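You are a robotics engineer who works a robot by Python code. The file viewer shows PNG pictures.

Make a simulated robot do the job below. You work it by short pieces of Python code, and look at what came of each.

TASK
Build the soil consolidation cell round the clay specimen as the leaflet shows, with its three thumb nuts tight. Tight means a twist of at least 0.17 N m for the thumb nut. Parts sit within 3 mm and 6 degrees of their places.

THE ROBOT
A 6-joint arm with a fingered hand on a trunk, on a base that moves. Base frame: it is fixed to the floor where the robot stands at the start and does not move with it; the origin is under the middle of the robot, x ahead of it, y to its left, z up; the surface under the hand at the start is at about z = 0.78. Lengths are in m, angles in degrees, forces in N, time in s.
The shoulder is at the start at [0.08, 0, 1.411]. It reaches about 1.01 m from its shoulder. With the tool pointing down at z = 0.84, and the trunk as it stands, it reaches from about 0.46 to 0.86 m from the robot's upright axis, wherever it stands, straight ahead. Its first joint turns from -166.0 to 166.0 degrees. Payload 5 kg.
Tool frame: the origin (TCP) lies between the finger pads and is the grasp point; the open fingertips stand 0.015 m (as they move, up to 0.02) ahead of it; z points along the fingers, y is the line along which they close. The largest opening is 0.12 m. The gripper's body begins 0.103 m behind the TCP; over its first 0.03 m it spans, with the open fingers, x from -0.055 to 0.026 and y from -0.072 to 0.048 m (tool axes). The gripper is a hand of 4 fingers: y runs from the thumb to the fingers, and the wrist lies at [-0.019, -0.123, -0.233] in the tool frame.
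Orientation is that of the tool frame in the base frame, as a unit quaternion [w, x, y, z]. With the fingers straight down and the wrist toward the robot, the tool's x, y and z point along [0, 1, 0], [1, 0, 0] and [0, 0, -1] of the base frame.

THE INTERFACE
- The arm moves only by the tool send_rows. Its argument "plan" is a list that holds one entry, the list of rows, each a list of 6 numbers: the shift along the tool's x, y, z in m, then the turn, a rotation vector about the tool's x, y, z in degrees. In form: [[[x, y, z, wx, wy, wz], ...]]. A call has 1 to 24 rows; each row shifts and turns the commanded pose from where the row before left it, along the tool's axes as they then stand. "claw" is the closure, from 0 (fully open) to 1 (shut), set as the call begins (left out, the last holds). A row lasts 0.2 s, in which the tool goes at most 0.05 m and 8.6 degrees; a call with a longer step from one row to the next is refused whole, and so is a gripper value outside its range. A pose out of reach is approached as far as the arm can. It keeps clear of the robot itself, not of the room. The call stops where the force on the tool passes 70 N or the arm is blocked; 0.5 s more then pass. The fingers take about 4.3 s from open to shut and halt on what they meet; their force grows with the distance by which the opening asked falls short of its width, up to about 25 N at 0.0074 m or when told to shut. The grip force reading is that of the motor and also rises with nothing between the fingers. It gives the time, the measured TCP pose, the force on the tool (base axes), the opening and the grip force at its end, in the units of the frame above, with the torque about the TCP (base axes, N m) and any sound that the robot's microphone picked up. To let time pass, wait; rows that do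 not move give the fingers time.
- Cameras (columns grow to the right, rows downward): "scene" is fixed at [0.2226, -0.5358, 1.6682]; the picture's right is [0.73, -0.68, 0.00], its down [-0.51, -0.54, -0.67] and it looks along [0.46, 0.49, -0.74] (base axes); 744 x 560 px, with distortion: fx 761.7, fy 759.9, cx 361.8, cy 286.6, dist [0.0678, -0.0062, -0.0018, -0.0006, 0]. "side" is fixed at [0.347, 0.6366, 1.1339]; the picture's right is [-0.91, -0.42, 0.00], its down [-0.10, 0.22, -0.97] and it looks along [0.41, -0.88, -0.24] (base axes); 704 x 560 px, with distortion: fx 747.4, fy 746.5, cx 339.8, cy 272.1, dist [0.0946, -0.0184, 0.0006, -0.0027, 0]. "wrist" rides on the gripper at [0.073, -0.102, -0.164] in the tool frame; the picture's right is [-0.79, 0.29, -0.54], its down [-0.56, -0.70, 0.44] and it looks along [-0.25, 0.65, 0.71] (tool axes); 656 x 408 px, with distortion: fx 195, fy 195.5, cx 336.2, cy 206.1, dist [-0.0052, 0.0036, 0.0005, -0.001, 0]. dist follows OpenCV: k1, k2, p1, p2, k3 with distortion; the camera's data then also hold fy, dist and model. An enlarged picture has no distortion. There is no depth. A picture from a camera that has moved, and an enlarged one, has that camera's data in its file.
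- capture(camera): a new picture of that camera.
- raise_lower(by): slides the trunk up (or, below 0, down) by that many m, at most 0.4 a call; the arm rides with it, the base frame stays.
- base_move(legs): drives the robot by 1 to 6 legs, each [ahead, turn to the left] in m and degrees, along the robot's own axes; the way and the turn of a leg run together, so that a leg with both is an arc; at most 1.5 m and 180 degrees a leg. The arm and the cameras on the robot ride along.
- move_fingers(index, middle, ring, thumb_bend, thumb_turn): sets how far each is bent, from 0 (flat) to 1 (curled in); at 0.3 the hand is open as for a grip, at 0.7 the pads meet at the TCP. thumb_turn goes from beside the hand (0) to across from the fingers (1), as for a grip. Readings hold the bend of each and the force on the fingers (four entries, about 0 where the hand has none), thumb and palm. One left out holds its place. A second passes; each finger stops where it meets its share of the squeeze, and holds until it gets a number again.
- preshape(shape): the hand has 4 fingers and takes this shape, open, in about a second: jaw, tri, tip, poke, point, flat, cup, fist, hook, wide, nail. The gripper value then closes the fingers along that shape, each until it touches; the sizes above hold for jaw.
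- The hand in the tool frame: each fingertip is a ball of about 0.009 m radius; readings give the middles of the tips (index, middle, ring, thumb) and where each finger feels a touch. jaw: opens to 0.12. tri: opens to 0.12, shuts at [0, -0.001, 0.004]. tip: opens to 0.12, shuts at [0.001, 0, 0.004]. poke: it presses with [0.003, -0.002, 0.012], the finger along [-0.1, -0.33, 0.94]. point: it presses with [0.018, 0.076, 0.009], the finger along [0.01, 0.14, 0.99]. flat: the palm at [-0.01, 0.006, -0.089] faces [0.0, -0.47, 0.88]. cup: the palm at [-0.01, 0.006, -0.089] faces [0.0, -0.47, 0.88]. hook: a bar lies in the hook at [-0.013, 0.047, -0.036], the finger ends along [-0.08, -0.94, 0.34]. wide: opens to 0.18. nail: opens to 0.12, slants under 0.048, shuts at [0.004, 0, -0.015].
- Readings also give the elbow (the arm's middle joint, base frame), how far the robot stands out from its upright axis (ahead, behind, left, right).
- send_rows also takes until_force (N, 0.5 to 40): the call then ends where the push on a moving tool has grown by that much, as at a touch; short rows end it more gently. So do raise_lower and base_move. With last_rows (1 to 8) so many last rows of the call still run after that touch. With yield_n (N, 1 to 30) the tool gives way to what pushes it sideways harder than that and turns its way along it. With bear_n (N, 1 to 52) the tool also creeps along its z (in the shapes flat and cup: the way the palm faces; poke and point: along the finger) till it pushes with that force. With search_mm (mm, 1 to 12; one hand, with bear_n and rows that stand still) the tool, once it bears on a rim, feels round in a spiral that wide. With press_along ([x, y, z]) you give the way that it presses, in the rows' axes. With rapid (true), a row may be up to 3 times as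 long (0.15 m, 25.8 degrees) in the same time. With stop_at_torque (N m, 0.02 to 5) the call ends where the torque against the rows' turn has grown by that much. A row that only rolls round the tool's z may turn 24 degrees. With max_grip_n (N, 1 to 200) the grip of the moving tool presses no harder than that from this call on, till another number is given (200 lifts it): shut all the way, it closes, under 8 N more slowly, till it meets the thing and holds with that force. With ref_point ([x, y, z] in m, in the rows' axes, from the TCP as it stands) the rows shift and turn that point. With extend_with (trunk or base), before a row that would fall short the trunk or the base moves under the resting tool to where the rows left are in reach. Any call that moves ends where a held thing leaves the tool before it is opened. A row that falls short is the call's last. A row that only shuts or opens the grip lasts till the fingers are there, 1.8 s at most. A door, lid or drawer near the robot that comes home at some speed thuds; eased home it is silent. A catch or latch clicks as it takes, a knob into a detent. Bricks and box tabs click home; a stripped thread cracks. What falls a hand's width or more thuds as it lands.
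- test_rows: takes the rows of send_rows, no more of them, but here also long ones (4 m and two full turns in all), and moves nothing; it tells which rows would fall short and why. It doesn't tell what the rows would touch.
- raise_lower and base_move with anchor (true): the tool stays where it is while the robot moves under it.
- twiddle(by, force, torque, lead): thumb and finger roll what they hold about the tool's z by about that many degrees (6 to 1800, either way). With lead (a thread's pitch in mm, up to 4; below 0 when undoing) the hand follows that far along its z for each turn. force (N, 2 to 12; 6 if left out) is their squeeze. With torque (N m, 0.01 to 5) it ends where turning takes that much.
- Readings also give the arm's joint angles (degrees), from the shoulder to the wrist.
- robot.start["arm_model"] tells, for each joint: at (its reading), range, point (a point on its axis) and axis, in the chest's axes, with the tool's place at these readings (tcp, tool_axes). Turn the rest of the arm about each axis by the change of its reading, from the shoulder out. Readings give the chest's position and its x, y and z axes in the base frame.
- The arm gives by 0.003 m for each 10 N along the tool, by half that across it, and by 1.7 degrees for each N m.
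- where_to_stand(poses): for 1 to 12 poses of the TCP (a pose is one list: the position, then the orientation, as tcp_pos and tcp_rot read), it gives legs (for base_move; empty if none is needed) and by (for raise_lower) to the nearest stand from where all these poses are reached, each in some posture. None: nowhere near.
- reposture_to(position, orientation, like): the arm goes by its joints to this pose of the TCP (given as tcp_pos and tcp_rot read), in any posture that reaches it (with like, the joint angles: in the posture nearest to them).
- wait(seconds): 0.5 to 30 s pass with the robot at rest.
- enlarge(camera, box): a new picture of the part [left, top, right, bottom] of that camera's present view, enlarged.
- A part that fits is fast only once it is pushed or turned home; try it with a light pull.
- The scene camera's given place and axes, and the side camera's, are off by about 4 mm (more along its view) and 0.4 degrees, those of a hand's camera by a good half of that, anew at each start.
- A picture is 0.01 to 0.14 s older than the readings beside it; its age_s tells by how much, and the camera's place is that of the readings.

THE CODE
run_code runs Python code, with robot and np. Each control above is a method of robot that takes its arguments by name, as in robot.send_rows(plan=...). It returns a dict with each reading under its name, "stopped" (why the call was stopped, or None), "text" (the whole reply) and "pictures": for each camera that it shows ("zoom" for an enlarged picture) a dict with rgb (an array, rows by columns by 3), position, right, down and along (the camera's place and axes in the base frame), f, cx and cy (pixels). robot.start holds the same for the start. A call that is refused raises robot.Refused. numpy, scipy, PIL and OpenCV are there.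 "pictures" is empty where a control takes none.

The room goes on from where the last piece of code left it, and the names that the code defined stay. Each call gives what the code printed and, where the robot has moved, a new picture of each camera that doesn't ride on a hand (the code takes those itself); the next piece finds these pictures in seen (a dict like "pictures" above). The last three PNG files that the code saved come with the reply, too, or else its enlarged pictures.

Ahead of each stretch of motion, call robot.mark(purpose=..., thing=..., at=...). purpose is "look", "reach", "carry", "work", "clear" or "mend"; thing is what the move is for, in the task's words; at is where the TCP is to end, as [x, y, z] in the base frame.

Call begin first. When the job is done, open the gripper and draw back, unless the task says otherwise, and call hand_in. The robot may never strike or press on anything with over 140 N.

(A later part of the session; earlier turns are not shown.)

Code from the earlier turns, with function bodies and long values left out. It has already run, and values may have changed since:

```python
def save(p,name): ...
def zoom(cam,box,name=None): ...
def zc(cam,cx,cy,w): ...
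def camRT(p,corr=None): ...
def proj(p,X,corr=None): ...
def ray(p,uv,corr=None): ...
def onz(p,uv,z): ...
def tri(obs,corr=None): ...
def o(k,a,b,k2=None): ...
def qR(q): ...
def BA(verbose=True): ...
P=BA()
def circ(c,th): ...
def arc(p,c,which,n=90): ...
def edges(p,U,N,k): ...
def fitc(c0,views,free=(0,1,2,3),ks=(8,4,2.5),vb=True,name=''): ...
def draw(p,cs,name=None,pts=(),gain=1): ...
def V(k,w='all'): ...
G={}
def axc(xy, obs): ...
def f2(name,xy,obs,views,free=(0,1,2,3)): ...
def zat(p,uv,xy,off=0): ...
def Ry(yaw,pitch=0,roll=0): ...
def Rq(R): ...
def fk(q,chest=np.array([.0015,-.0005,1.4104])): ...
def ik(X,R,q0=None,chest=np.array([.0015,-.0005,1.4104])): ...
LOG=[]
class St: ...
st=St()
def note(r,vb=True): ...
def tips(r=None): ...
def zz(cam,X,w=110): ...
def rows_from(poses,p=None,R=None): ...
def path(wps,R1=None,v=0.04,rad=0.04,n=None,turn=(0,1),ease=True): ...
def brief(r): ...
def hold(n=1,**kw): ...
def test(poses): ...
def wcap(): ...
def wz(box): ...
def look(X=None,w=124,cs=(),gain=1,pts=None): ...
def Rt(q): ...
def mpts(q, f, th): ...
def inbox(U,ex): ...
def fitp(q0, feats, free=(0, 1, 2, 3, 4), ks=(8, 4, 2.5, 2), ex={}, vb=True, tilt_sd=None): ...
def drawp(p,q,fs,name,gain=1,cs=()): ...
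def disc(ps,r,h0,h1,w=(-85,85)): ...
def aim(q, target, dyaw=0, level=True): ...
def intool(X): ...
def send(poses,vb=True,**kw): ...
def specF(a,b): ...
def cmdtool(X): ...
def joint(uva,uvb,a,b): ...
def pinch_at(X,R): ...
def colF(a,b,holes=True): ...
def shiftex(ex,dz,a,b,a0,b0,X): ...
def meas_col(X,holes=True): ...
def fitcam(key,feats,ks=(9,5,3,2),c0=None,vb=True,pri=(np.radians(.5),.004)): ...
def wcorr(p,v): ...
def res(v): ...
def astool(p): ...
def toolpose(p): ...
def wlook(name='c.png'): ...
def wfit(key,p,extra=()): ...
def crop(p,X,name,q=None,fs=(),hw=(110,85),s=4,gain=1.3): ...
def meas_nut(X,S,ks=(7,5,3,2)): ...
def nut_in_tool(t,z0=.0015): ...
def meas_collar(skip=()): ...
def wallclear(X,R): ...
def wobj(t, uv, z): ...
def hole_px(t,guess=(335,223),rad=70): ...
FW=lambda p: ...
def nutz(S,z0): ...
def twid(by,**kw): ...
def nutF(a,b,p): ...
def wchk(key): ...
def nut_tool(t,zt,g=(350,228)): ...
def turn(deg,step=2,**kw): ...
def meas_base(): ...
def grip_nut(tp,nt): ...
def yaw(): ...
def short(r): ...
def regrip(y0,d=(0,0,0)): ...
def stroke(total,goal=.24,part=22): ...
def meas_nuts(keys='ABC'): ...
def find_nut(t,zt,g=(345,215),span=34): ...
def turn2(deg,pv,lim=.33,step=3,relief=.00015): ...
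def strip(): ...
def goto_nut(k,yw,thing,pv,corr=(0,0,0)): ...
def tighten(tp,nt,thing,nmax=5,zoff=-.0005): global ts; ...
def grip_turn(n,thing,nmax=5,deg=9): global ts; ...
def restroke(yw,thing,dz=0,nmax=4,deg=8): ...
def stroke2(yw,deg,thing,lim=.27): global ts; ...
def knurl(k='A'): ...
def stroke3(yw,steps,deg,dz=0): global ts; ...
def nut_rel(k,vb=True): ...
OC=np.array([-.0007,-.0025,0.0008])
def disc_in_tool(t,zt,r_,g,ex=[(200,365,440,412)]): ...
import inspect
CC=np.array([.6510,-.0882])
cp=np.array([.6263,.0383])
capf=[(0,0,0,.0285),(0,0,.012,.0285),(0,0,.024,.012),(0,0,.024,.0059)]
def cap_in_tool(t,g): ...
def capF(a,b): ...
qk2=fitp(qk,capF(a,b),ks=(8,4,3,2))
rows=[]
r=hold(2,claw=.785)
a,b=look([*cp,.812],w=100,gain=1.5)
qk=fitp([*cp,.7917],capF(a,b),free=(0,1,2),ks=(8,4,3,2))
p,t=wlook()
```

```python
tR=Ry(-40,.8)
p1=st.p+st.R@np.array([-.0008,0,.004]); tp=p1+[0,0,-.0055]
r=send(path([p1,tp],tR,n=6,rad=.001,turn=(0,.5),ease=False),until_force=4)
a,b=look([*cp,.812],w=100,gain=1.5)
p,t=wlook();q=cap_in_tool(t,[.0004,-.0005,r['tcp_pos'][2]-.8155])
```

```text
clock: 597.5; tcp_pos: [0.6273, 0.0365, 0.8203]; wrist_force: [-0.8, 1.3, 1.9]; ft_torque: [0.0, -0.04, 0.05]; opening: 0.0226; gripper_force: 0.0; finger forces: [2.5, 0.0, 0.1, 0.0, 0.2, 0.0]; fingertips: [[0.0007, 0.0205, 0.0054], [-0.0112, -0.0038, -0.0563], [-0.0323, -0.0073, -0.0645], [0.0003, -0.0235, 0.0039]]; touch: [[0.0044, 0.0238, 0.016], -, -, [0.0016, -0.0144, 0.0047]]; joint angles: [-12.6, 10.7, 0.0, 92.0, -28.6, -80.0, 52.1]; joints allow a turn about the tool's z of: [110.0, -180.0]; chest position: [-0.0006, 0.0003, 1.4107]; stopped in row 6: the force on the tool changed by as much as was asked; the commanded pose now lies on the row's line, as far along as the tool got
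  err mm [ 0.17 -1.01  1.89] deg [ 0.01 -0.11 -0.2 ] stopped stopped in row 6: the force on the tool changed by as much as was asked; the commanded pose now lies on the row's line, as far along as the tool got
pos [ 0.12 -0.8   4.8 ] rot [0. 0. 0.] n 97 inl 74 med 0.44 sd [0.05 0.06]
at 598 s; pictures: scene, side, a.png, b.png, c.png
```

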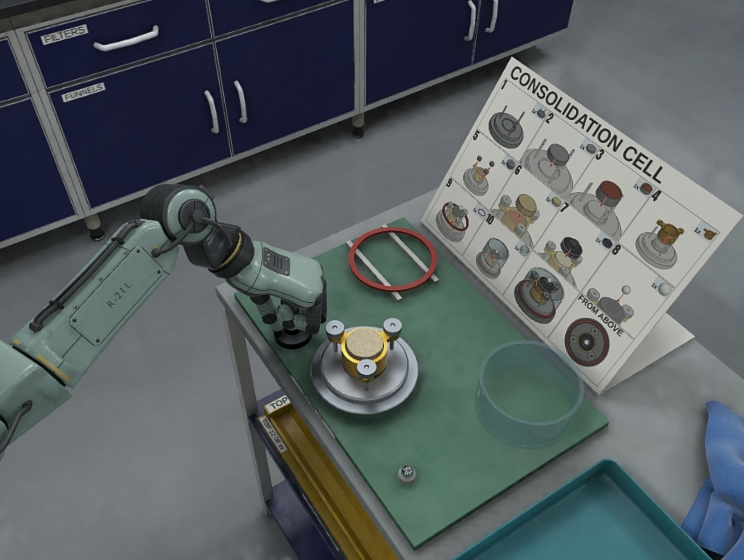

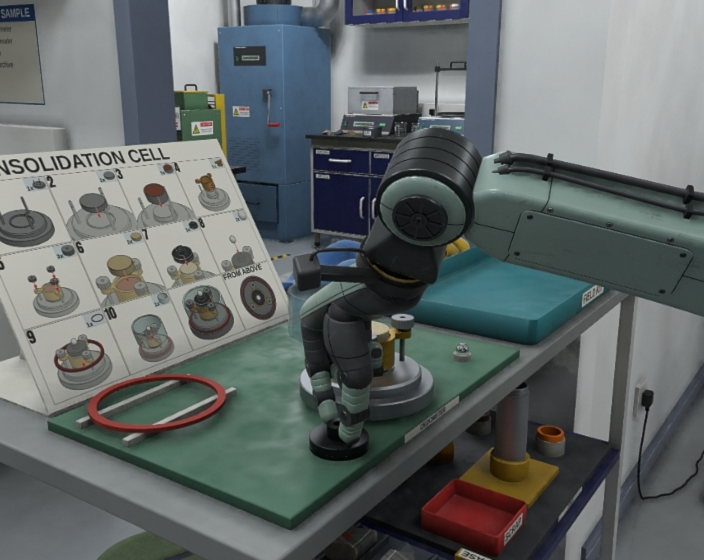

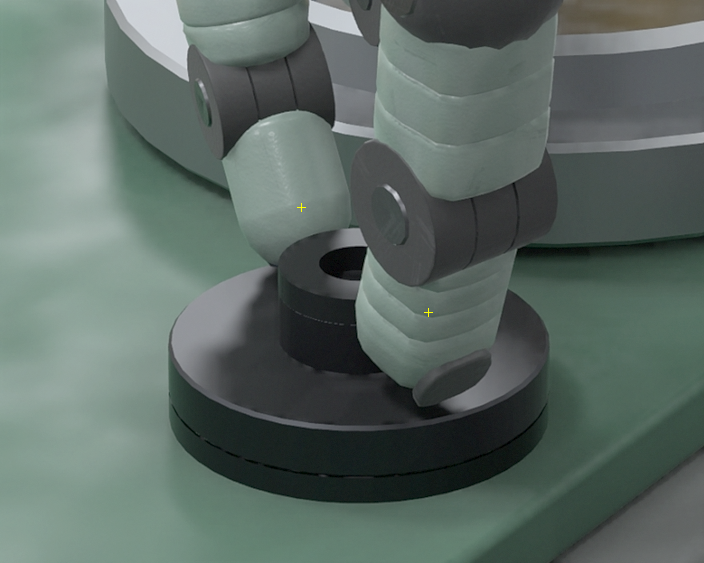

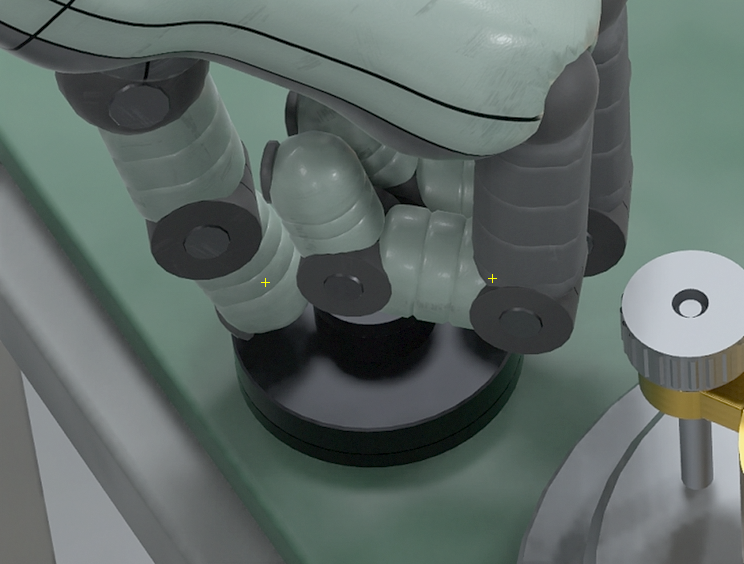

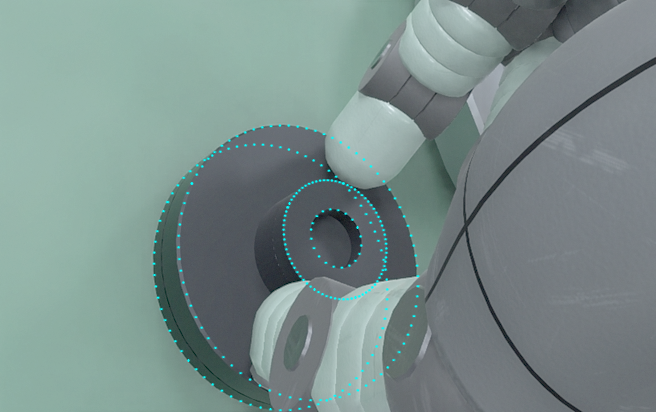

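```python
tR=Ry(-40,-1.4)
tp=np.array([*tp[:2],.8168])+st.R@np.array([0,.0003,0])
r=send(path([tp],tR,n=3,ease=False)+[(tp,tR)]*2)
a,b=look([*cp,.812],w=100,gain=1.5)
p,t=wlook();q=cap_in_tool(t,[.0004,-.0005,r['tcp_pos'][2]-.816])
```

```text
clock: 598.7; tcp_pos: [0.6274, 0.0367, 0.8199]; wrist_force: [-1.2, 1.5, 6.1]; mean force: [-1.62, 0.48, 5.79]; ft_torque: [0.15, 0.11, 0.01]; opening: 0.025; gripper_force: 0.1; finger forces: [0.0, 0.0, 0.0, 0.0, 6.3, 0.0]; fingertips: [[0.0003, 0.022, 0.0051], [-0.0112, -0.0038, -0.0563], [-0.0323, -0.0073, -0.0645], [0.0004, -0.0236, 0.0035]]; touch: [-, -, -, [0.0042, -0.0272, 0.0144]]; joint angles: [-13.3, 10.0, 0.0, 92.1, -30.2, -78.7, 53.2]; joints allow a turn about the tool's z of: [120.0, -190.0]; chest position: [-0.001, 0.0004, 1.4107]
  err mm [ 0.04 -0.62  3.1 ] deg [ 0.42  0.21 -0.1 ] stopped None
pos [ 0.13 -1.07  3.9 ] rot [0. 0. 0.] n 97 inl 91 med 0.24 sd [0.04 0.04]
at 599 s; pictures: scene, side, a.png, b.png, c.png
```

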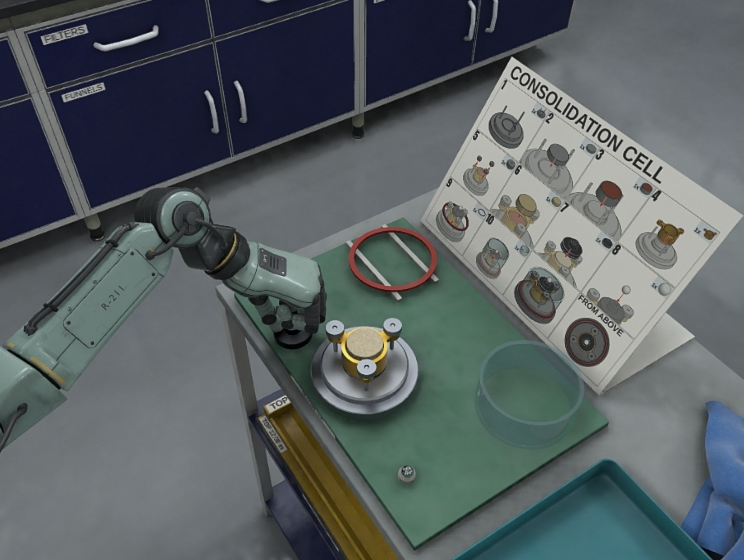

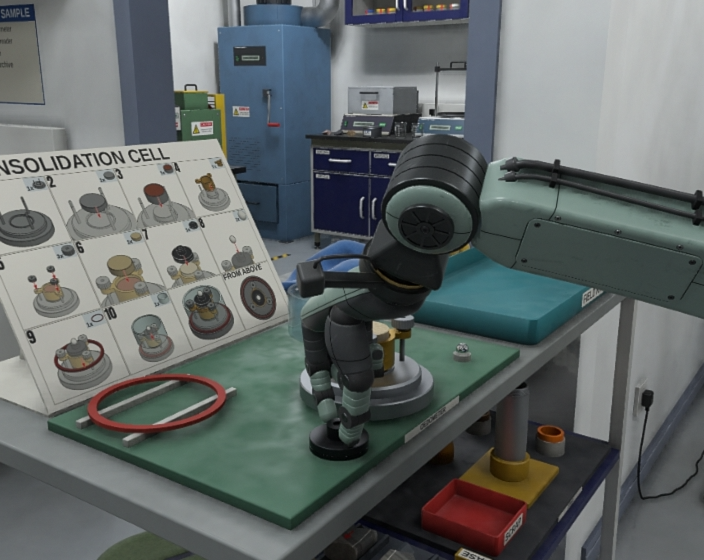

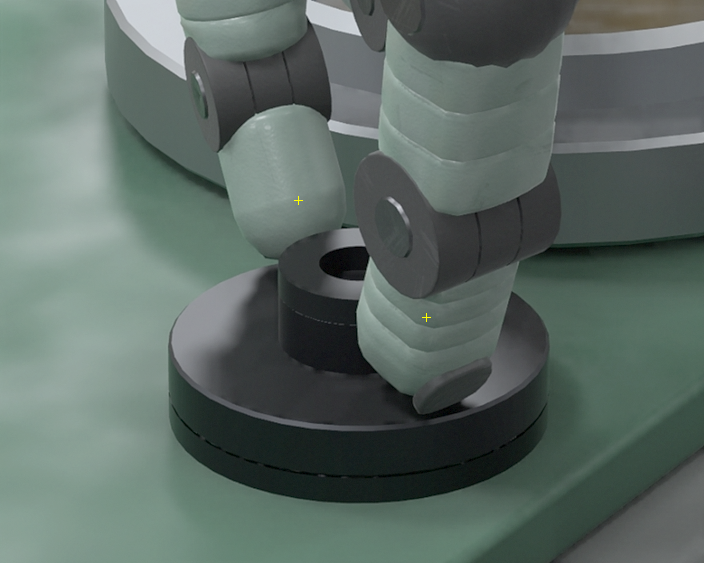

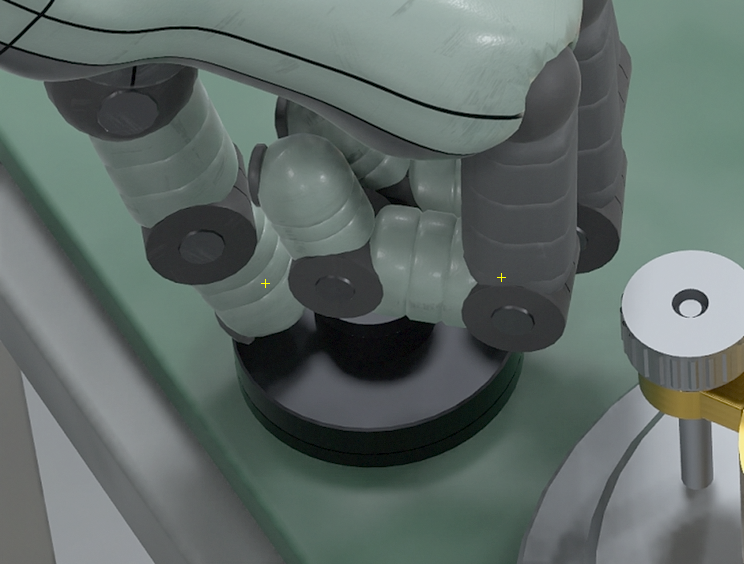

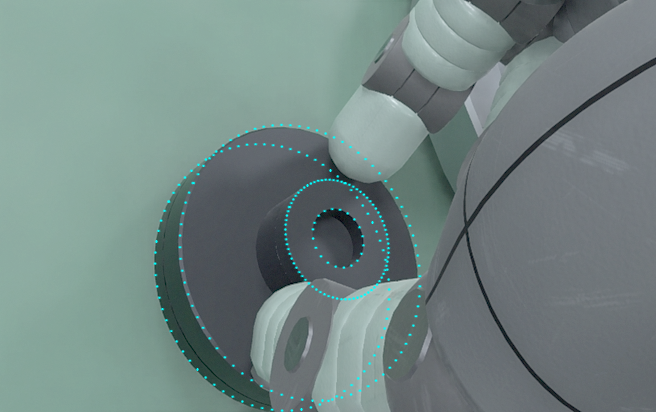

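```python
tR=Ry(-40,-.7)
r=send([(st.p.copy(),tR)]*9,claw=1.0,max_grip_n=6)
a,b=look([*cp,.812],w=100,gain=1.5)
p,t=wlook();q=cap_in_tool(t,[.0004,-.0005,r['tcp_pos'][2]-.816])
print([k for k in P],[k for k in G])
```

```text
clock: 600.6; tcp_pos: [0.6264, 0.0354, 0.8216]; wrist_force: [-0.2, 0.6, 5.5]; mean force: [-0.95, 1.39, 5.17]; ft_torque: [0.14, 0.1, 0.04]; opening: 0.0171; gripper_force: 6.5; finger forces: [5.5, 0.0, 0.0, 0.1, 11.9, 0.0]; fingertips: [[0.0024, 0.0155, 0.0053], [-0.0107, -0.0046, -0.0685], [-0.0328, -0.0076, -0.0761], [-0.0012, -0.0214, 0.0041]]; touch: [[0.0011, 0.0105, 0.0056], -, -, [0.0023, -0.0188, 0.009]]; joint angles: [-12.9, 10.1, 0.0, 92.2, -29.4, -79.0, 52.7]; joints allow a turn about the tool's z of: [110.0, -180.0]; chest position: [-0.001, 0.0004, 1.4107]
  err mm [-0.96 -1.92  4.8 ] deg [0.44 0.02 0.06] stopped None
pos [-0.15  0.24  5.6 ] rot [0. 0. 0.] n 95 inl 69 med 0.71 sd [0.08 0.07]
['sA', 'sB', 'sC', 'hA', 'hB', 'hC', 'n1', 'n2', 'n3', 'ball', 'spec', 'cap', 'grey', 'beige'] ['spec_top', 'spec_in', 'spec_bot', 'grey_bot', 'grey_top', 'beige_bot', 'beige_top', 'n1', 'n2', 'n3', 'n3b', 'cap_hole', 'cap_boss', 'cap_bot', 'cap_top', 'rim_o', 'rim_i', 'floor', 'step_top', 'step_ch', 'led_top', 'led_ch', 'col_o', 'col_ch', 'col_i', 'col_b', 'lugA', 'holeA', 'seal_o', 'seal_i', 'wall_o', 'wall_i', 'stand']
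at 601 s; pictures: scene, side, a.png, b.png, c.png
```

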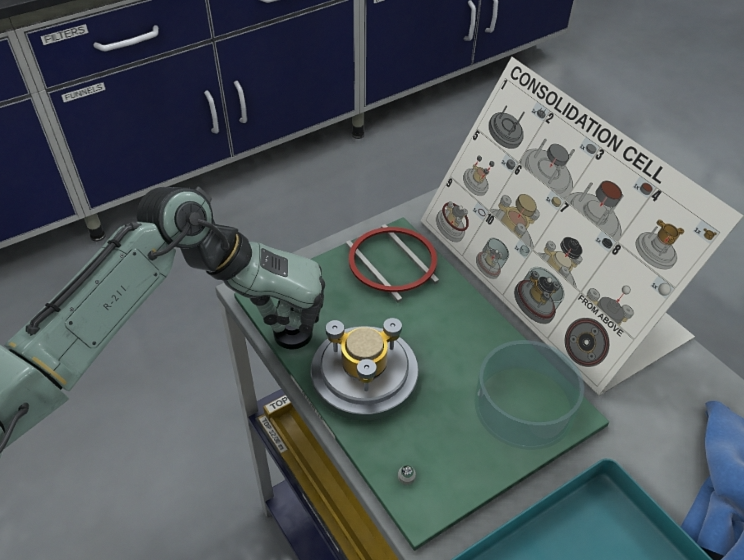

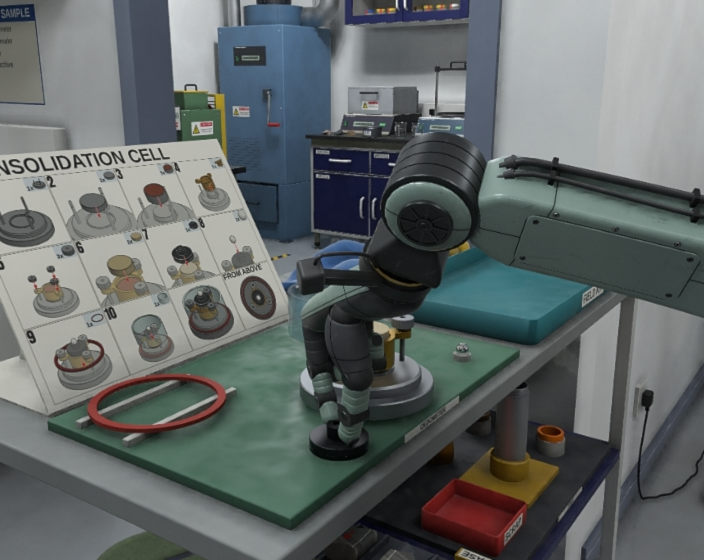

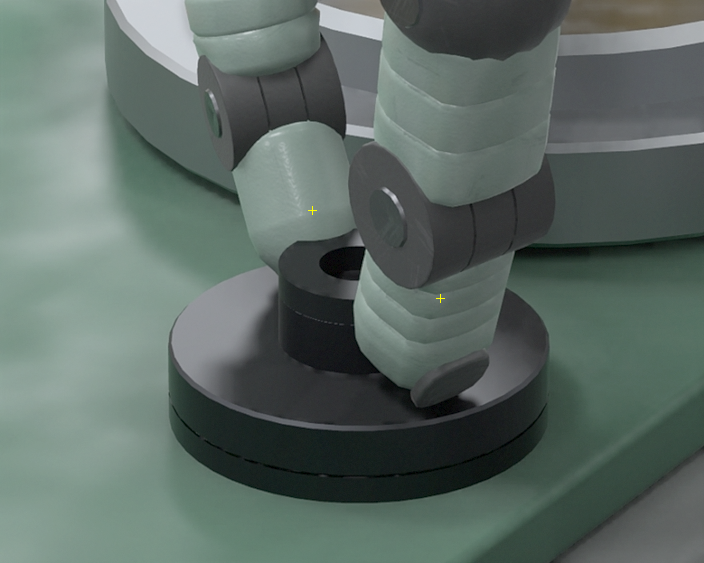

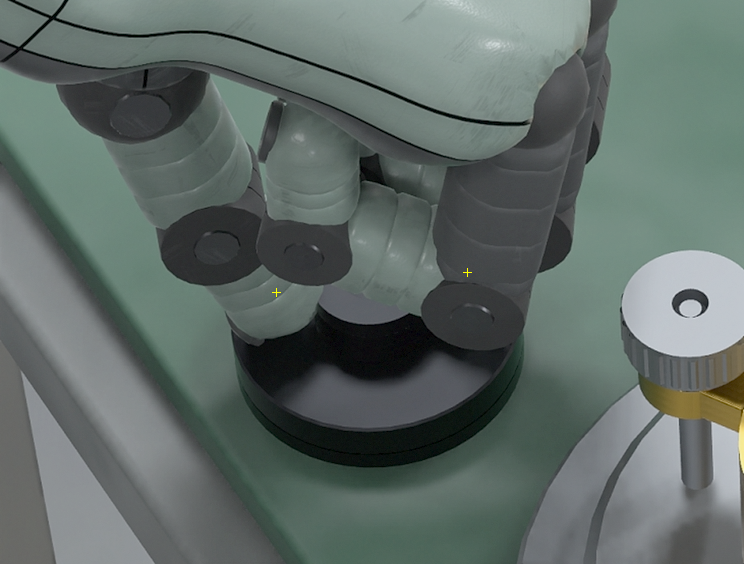

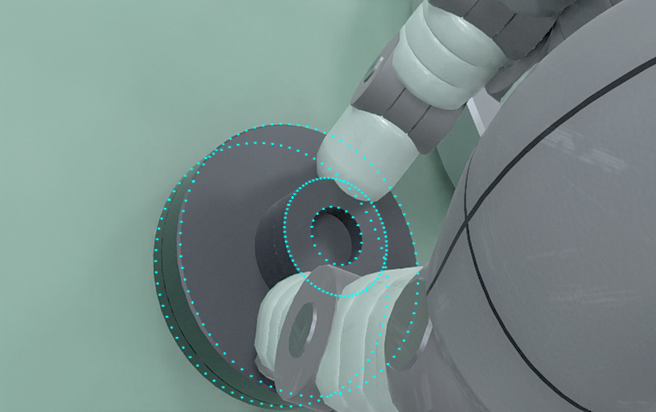

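```python
def capz(t):
    return fitp([0,-.0005,.004],[(t,(0,0,0,.012),(-180,180)),(t,(0,0,0,.0059),(-180,180)),(t,(0,0,.0125,.0285),(-180,180))],free=(0,1,2),ks=(6,4,3,2),ex={'tool':[(240,275,440,412),(315,100,420,200)]})
q0=capz(t)
r=send(path([st.p+[0,0,.0055]],n=4))
for i in range(3):
    if i: r=note(robot.wait(seconds=1.5),False);print(r['clock'],r['opening'],r['gripper_force'],r['finger forces'],r['mean force'],r['tcp_pos'],r.get('touch'))
    a,b=look([*cp,.812],w=100,gain=1.5)
    qk2=fitp([*qk[:2],.7942],capF(a,b),ks=(14,8,4,3,2))
    p,t=wlook();capz(t)
    if r['opening']<.014: break
drawp(a,qk2,capf,'a.png',gain=1.5)
```

```text
pos [ 0.85 -1.31  3.2 ] rot [0. 0. 0.] n 114 inl 107 med 0.23 sd [0.12 0.17 0.29]
clock: 601.7; tcp_pos: [0.6275, 0.0362, 0.8223]; wrist_force: [-0.5, 0.1, -0.7]; ft_torque: [0.01, 0.01, 0.04]; opening: 0.0172; gripper_force: 5.7; finger forces: [6.3, 0.0, 0.1, 0.0, 6.3, 0.0]; fingertips: [[0.0019, 0.017, 0.0052], [-0.0112, -0.0031, -0.0706], [-0.0335, -0.0047, -0.0781], [-0.0012, -0.0214, 0.0041]]; touch: [[0.0017, 0.01, 0.0054], -, -, [0.0013, -0.0125, 0.0042]]; joint angles: [-13.0, 10.2, 0.0, 92.7, -29.6, -79.5, 52.5]; joints allow a turn about the tool's z of: [120.0, -190.0]; chest position: [0.0008, 0.0006, 1.411]
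  err mm [ 0.14 -1.12  0.  ] deg [ 0.28  0.08 -0.1 ] stopped None
pos [627.16  37.66 794.57] rot [0.   0.49 0.  ] n 276 inl 260 med 0.26 sd [0.03 0.05 0.04 0.11 0.11]
pos [ 0.9  -0.76  3.47] rot [0. 0. 0.] n 114 inl 99 med 0.22 sd [0.12 0.17 0.3 ]
603.2 0.0172 6.5 [6.2, 0.1, 0.0, 0.1, 6.3, 0.1] [0.02, 0.33, -0.75] [0.6275, 0.0361, 0.8222] [[0.0008, 0.0097, 0.0049], None, None, [0.0013, -0.013, 0.0038]]
pos [627.04  37.44 794.56] rot [-0.02  0.58  0.  ] n 268 inl 249 med 0.26 sd [0.04 0.05 0.04 0.12 0.11]
pos [ 0.9  -0.77  3.46] rot [0. 0. 0.] n 111 inl 97 med 0.22 sd [0.13 0.18 0.31]
604.7 0.0172 5.9 [6.2, 0.1, 0.0, 0.1, 6.3, 0.1] [-0.05, 0.1, -0.7] [0.6275, 0.0361, 0.8221] [[0.0018, 0.0096, 0.0055], None, None, [0.0005, -0.0132, 0.004]]
pos [627.02  37.43 794.52] rot [-0.02  0.57  0.  ] n 270 inl 256 med 0.26 sd [0.04 0.05 0.04 0.11 0.12]
pos [ 0.92 -0.79  3.42] rot [0. 0. 0.] n 112 inl 99 med 0.22 sd [0.13 0.18 0.31]
at 605 s; pictures: scene, side, b.png, c.png, a.png
```

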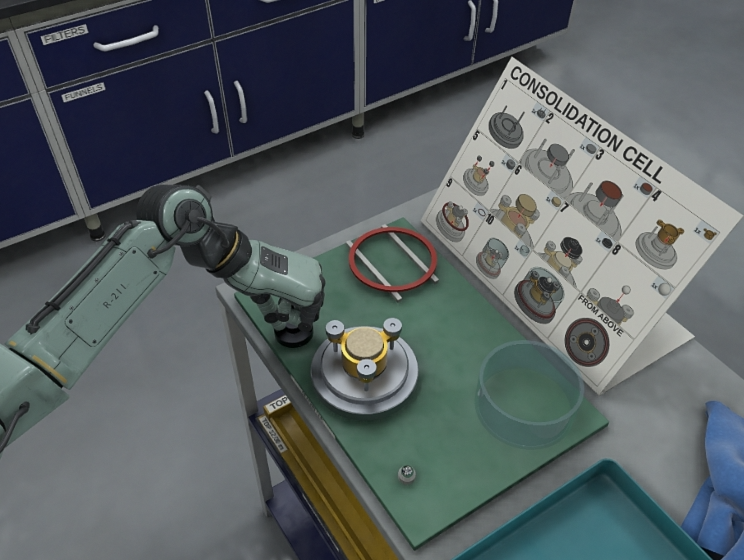

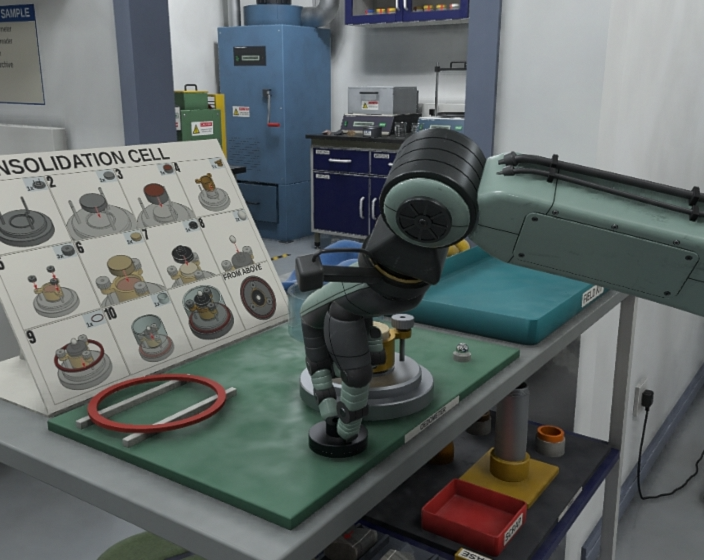

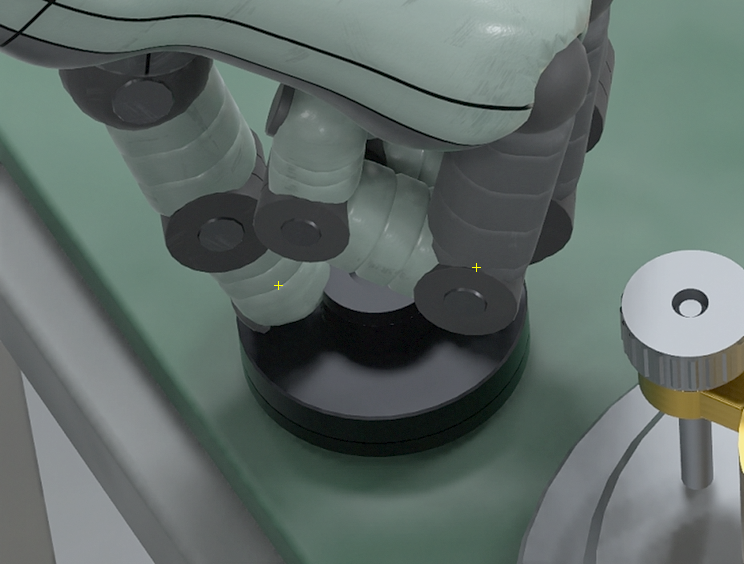

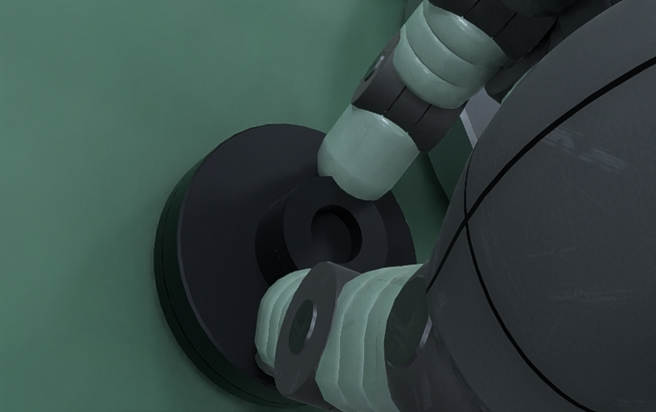

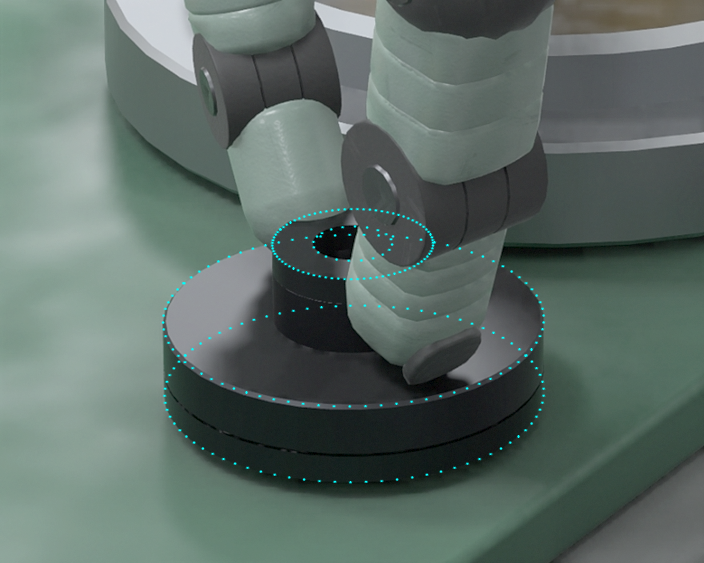

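```python
a0,b0=zz('side',[*CC,.866],124),zz('scene',[*CC,.866],110)
qs=fitp([*CC,.8556],[(p_,(0,0,.0132,.0247),w) for p_,w in [(a0,(-95,95)),(b0,(-95,95))]]+[(a0,(0,0,.014,.0239),(130,230)),(b0,(0,0,.0136,.0243),(130,230)),(a0,(.007,.013,.0247),'L'),(a0,(.007,.013,.0247),'R')],free=(0,1,2),ks=(4,3,2))
SC=qs[:2].copy()
tp,tR=aim(qk2,[*SC,.8775],level=False)
robot.mark(purpose='carry',thing='loading cap',at=list(tp-[0,0,.012]))
zt=tp[2]+.013
r=send(path([[*st.p[:2],zt],[*tp[:2],zt],tp],tR,rad=[.05,.013],v=.025))
a,b=look([*CC,.876],w=124,gain=1.5)
qk3=fitp([*SC,.877],capF(a,b),ks=(14,8,4,3,2))
p,t=wlook();capz(t)
drawp(a,qk3,capf,'a.png',gain=1.5);drawp(b,qk3,capf,'b.png',gain=1.5)
```

```text
pos [651.   -88.44 855.74] rot [0. 0. 0.] n 178 inl 157 med 0.31 sd [0.05 0.04 0.04]
clock: 607.5; tcp_pos: [0.6512, -0.0903, 0.9054]; wrist_force: [-0.3, -0.4, -0.2]; ft_torque: [0.01, 0.01, 0.03]; opening: 0.0172; gripper_force: 5.6; finger forces: [6.2, 0.0, 0.0, 0.1, 6.4, 0.2]; fingertips: [[0.0019, 0.017, 0.0052], [-0.0112, -0.0031, -0.0706], [-0.0335, -0.0047, -0.0781], [-0.0012, -0.0214, 0.0041]]; touch: [[0.0011, 0.01, 0.0047], -, -, [0.0007, -0.013, 0.0033]]; joint angles: [3.1, 14.4, 0.0, 101.0, -21.5, -84.3, 33.1]; joints allow a turn about the tool's z of: [70.0, -150.0]; chest position: [0.0008, 0.0005, 1.411]
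  err mm [-0.15 -1.75  0.13] deg [ 0.18  0.03 -0.05] stopped None
pos [650.12 -88.56 877.51] rot [0.05 0.61 0.  ] n 252 inl 227 med 0.25 sd [0.05 0.06 0.05 0.14 0.13]
pos [ 0.91 -0.66  3.6 ] rot [0. 0. 0.] n 112 inl 100 med 0.23 sd [0.12 0.17 0.3 ]
at 608 s; pictures: scene, side, c.png, a.png, b.png
```

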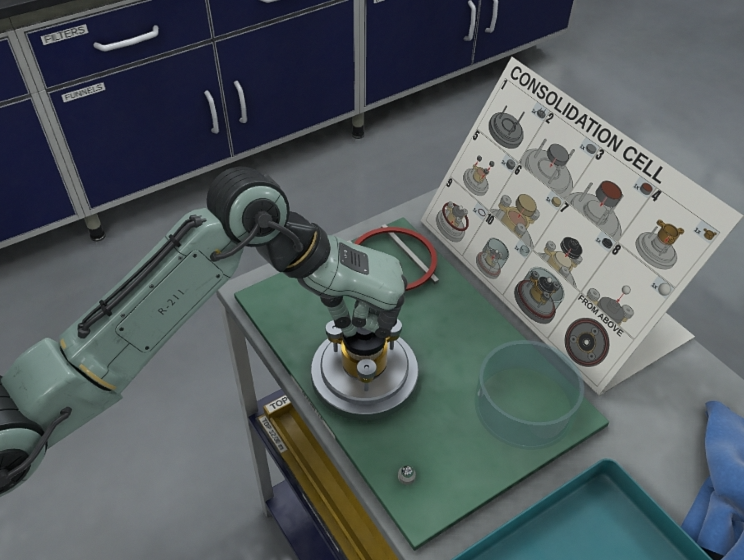

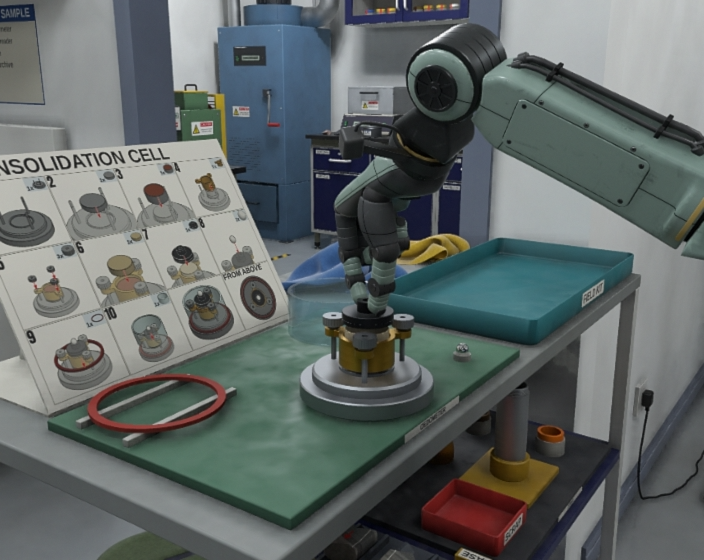

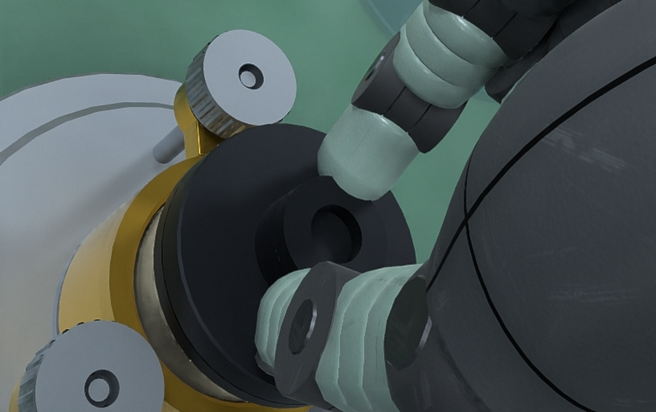

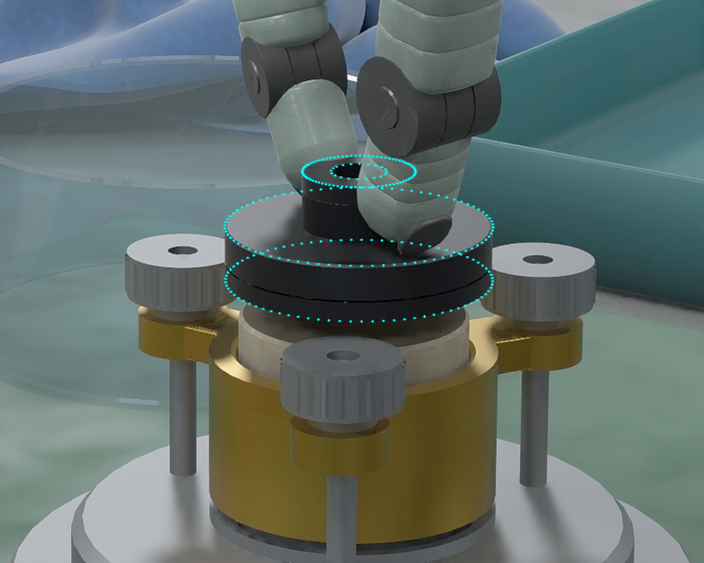

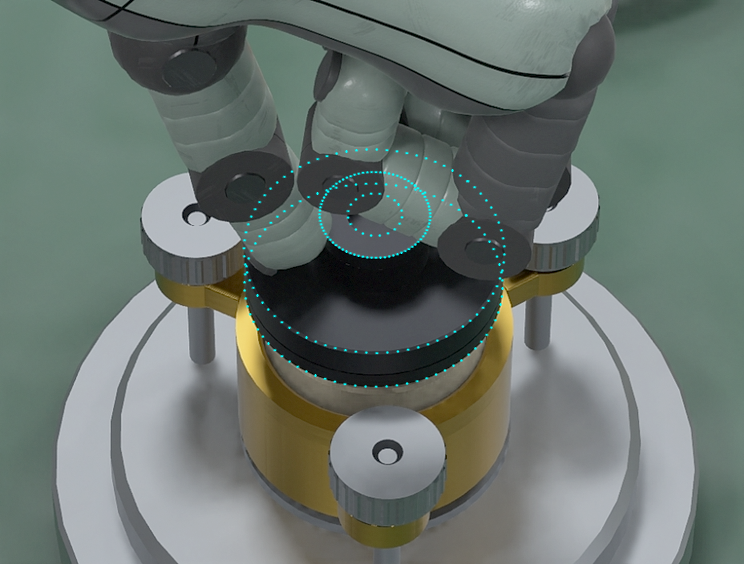

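```python
p1=st.p+np.array([*(.65*(SC-qk3[:2])),-.004]); tp=p1+[0,0,-.0105]
r=send(path([p1,tp],n=8,rad=.002,ease=False),until_force=2.5)
a,b=look([*CC,.872],w=124,gain=1.5)
def capF2(a,b):
    F=[]
    for p_ in (a,b): F+=[(p_,(0,0,0,.0285),(-85,-25)),(p_,(0,0,0,.0285),(25,85)),(p_,(0,0,.0115,.0285),(-110,110)),(p_,(0,.011,.0285),'L'),(p_,(0,.011,.0285),'R'),(p_,(0,0,.024,.012),(-120,60))]
    return F
qk4=fitp([*SC,qk3[2]+r['tcp_pos'][2]-.9054],capF2(a,b),ks=(8,4,3,2))
p,t=wlook();capz(t)
drawp(a,qk4,capf,'a.png',gain=1.5);drawp(b,qk4,capf,'b.png',gain=1.5)
```

```text
clock: 609.9; tcp_pos: [0.6509, -0.0896, 0.8939]; wrist_force: [-1.2, -0.8, 0.3]; ft_torque: [0.03, -0.03, -0.03]; opening: 0.0172; gripper_force: 5.9; finger forces: [6.5, 0.0, 0.0, 0.1, 6.7, 0.0]; fingertips: [[0.0019, 0.017, 0.0052], [-0.0112, -0.0031, -0.0706], [-0.0335, -0.0047, -0.0781], [-0.0012, -0.0214, 0.0041]]; touch: [[0.0007, 0.0103, 0.005], -, -, [0.0005, -0.014, 0.0054]]; joint angles: [3.1, 14.1, 0.0, 99.4, -21.6, -82.4, 33.9]; joints allow a turn about the tool's z of: [70.0, -180.0]; chest position: [0.0005, 0.0005, 1.411]; stopped in row 8: the force on the tool changed by as much as was asked; the commanded pose now lies on the row's line, as far along as the tool got
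  err mm [-1.02 -1.13  0.  ] deg [ 0.23 -0.07 -0.1 ] stopped stopped in row 8: the force on the tool changed by as much as was asked; the commanded pose now lies on the row's line, as far along as the tool got
pos [651.55 -88.78 865.56] rot [0.27 0.1  0.  ] n 445 inl 385 med 0.3 sd [0.05 0.06 0.04 0.14 0.11]
pos [ 0.71 -0.55  3.64] rot [0. 0. 0.] n 111 inl 99 med 0.25 sd [0.13 0.18 0.32]
at 610 s; pictures: scene, side, c.png, a.png, b.png
```

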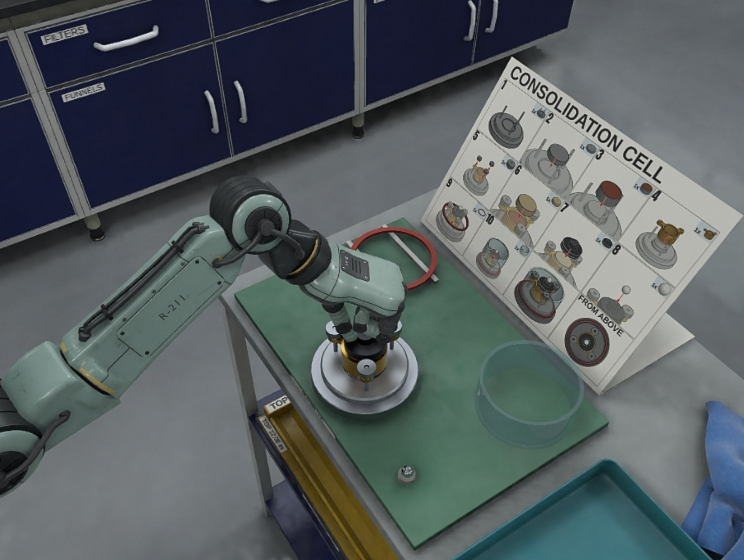

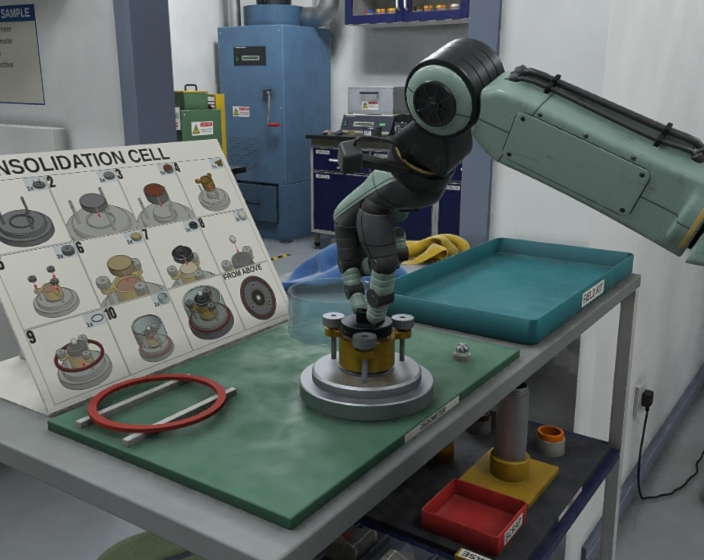

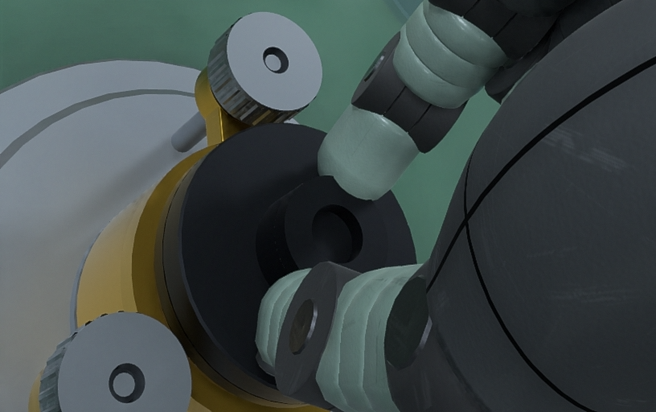

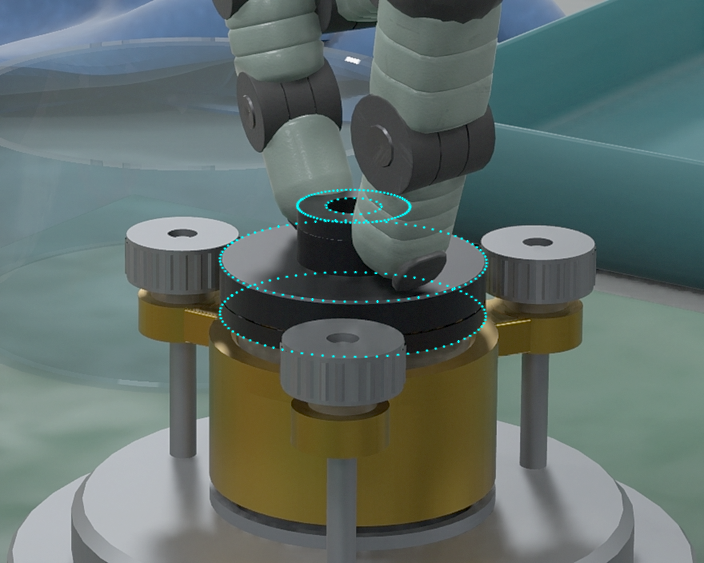

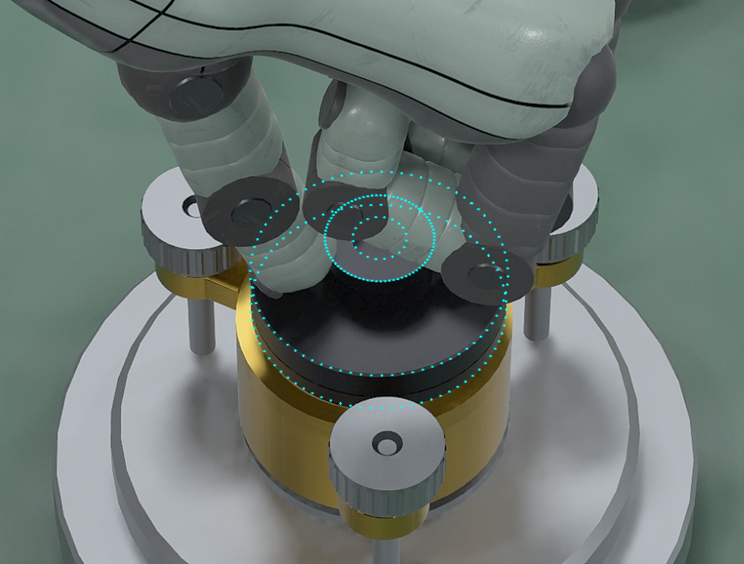

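```python
bl=np.array([.5835,-.2384,.8051])
a,b=zz('side',bl,60),zz('scene',bl,60)
print(G['stand'],P['ball'])
draw(a,[],'a.png',gain=1.3);draw(b,[],'b.png',gain=1.3)
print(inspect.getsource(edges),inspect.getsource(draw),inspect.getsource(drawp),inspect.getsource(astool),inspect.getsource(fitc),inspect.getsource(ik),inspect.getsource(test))
```

```text
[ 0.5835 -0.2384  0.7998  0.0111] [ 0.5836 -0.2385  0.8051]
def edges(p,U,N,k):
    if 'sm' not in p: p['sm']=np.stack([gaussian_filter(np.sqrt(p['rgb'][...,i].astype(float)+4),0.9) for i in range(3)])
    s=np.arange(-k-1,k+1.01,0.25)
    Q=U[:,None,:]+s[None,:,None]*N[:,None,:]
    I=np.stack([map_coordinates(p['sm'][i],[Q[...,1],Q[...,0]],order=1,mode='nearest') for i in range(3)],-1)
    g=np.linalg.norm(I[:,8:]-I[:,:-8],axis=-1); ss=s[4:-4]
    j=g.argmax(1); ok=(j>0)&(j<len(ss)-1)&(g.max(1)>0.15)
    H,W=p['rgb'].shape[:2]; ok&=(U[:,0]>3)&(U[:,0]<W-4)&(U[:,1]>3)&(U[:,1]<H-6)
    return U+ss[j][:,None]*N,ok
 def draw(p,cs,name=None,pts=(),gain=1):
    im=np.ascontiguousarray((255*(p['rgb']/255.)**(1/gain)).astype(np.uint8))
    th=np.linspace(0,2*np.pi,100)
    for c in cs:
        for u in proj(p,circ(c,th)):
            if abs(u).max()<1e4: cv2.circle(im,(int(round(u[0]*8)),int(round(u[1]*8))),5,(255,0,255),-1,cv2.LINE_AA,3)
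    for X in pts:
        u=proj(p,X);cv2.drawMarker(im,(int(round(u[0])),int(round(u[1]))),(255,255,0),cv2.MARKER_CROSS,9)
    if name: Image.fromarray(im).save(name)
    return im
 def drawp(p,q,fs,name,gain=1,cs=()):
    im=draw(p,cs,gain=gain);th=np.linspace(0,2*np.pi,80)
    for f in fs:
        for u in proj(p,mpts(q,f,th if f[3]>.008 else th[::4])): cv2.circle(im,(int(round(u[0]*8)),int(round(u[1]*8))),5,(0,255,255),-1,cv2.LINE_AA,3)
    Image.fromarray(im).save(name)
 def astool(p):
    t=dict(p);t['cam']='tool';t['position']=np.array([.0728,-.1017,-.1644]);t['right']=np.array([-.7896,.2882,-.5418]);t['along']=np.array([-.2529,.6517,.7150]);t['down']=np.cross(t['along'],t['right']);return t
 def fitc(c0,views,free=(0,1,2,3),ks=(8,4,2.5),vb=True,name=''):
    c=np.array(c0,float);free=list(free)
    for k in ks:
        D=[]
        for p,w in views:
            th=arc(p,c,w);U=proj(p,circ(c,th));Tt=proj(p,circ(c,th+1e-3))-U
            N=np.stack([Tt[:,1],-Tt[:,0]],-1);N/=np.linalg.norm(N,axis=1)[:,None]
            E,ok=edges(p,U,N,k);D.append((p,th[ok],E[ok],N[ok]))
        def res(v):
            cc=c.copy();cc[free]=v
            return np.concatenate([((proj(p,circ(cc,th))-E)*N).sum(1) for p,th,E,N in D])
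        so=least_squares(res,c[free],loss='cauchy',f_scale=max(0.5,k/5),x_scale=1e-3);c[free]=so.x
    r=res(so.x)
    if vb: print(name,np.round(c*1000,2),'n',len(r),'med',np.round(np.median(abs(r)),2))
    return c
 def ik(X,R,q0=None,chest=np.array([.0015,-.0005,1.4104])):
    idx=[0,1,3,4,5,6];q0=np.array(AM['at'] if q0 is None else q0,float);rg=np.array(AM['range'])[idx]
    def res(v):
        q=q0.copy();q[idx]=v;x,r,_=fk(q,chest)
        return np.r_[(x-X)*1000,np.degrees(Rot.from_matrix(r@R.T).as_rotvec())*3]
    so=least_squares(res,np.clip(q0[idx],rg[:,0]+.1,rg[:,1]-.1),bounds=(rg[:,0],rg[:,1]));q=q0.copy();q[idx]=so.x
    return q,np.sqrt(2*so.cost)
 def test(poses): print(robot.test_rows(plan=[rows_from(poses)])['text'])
at 610 s; pictures: a.png, b.png
```

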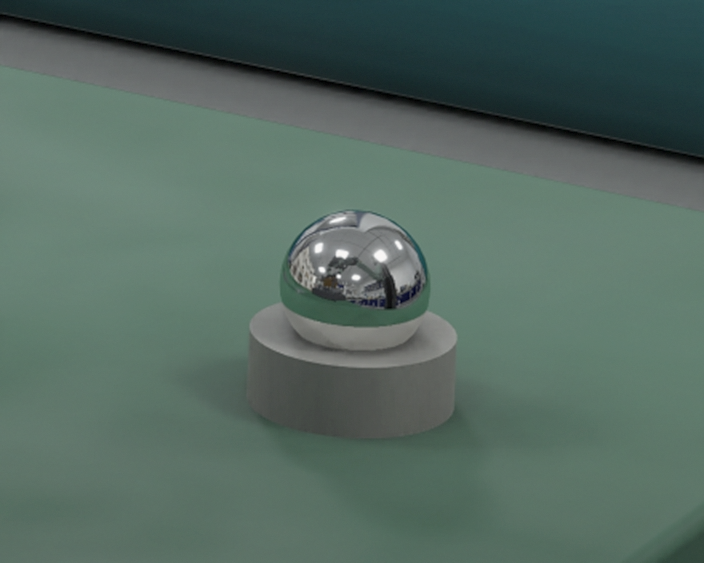

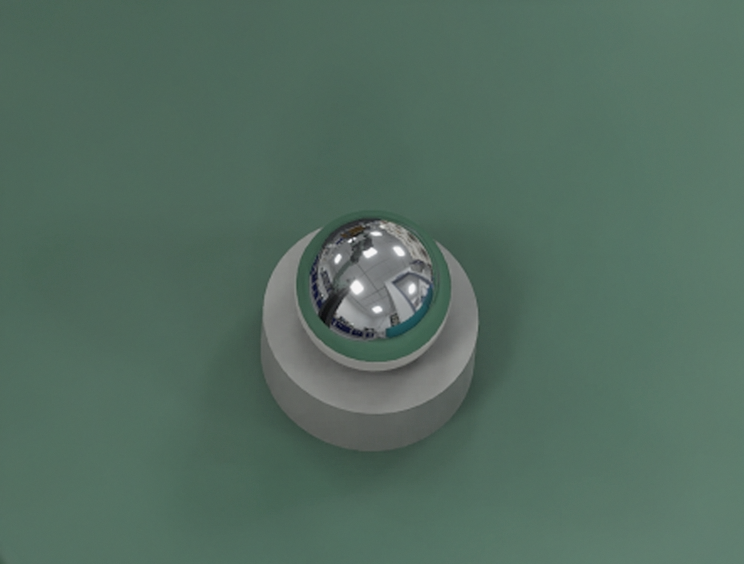

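```python
st.p[:2]=tp[:2]
robot.mark(purpose='clear',thing='loading cap',at=list(st.p+[0,0,.02]))
r=hold(1,claw=.77,vb=False);short(r)
tR=Ry(-20,-2.4)
PCb=np.array([.0007,-.0008,.0062])   # ball centre in the tool at the grasp
tp=bl-OC-tR@PCb
robot.mark(purpose='reach',thing='steel ball',at=list(tp))
hv=tp+[0,0,.02]
r=send(path([[*st.p[:2],.922],[*hv[:2],.91],hv],tR,rad=[.018,.06],v=.03,turn=(.1,.9)))
a,b=look(bl+[0,0,.008],w=70,gain=1.2)
p,t=wlook()
a2,b2=zz('side',[*CC,.872],136),zz('scene',[*CC,.872],124)
qk5=fitp(qk4,capF2(a2,b2)+[(p_,(0,0,.024,.0059),(-180,180)) for p_ in (a2,b2)],ks=(8,4,3,2))
```

```text
t 611.4 F [-0.5, -0.9, 0.3] T [-0.02, 0.0, 0.0] fing [0.0, 0.0, 0.0, 0.1, 0.3, 0.1] z 0.8938 yaw -40.0 None  []
clock: 614.1; tcp_pos: [0.5827, -0.2374, 0.8324]; wrist_force: [-0.3, -0.6, -0.1]; ft_torque: [-0.02, 0.01, 0.01]; opening: 0.026; gripper_force: 0.0; finger forces: [0.1, 0.0, 0.0, 0.1, 0.0, 0.1]; fingertips: [[0.0008, 0.0233, 0.0052], [-0.0104, -0.0041, -0.0555], [-0.0325, -0.0097, -0.066], [0.0002, -0.0248, 0.0046]]; joint angles: [29.4, 7.1, 0.0, 97.4, 6.3, -65.7, -9.6]; joints allow a turn about the tool's z of: [170.0, -150.0]; chest position: [0.0005, 0.0004, 1.411]
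  err mm [-1.77 -0.66  1.87] deg [ 0.11  0.07 -0.36] stopped None
pos [651.27 -89.   865.72] rot [0.17 0.05 0.  ] n 550 inl 490 med 0.26 sd [0.05 0.05 0.03 0.11 0.11]
at 614 s; pictures: scene, side, a.png, b.png, c.png
```

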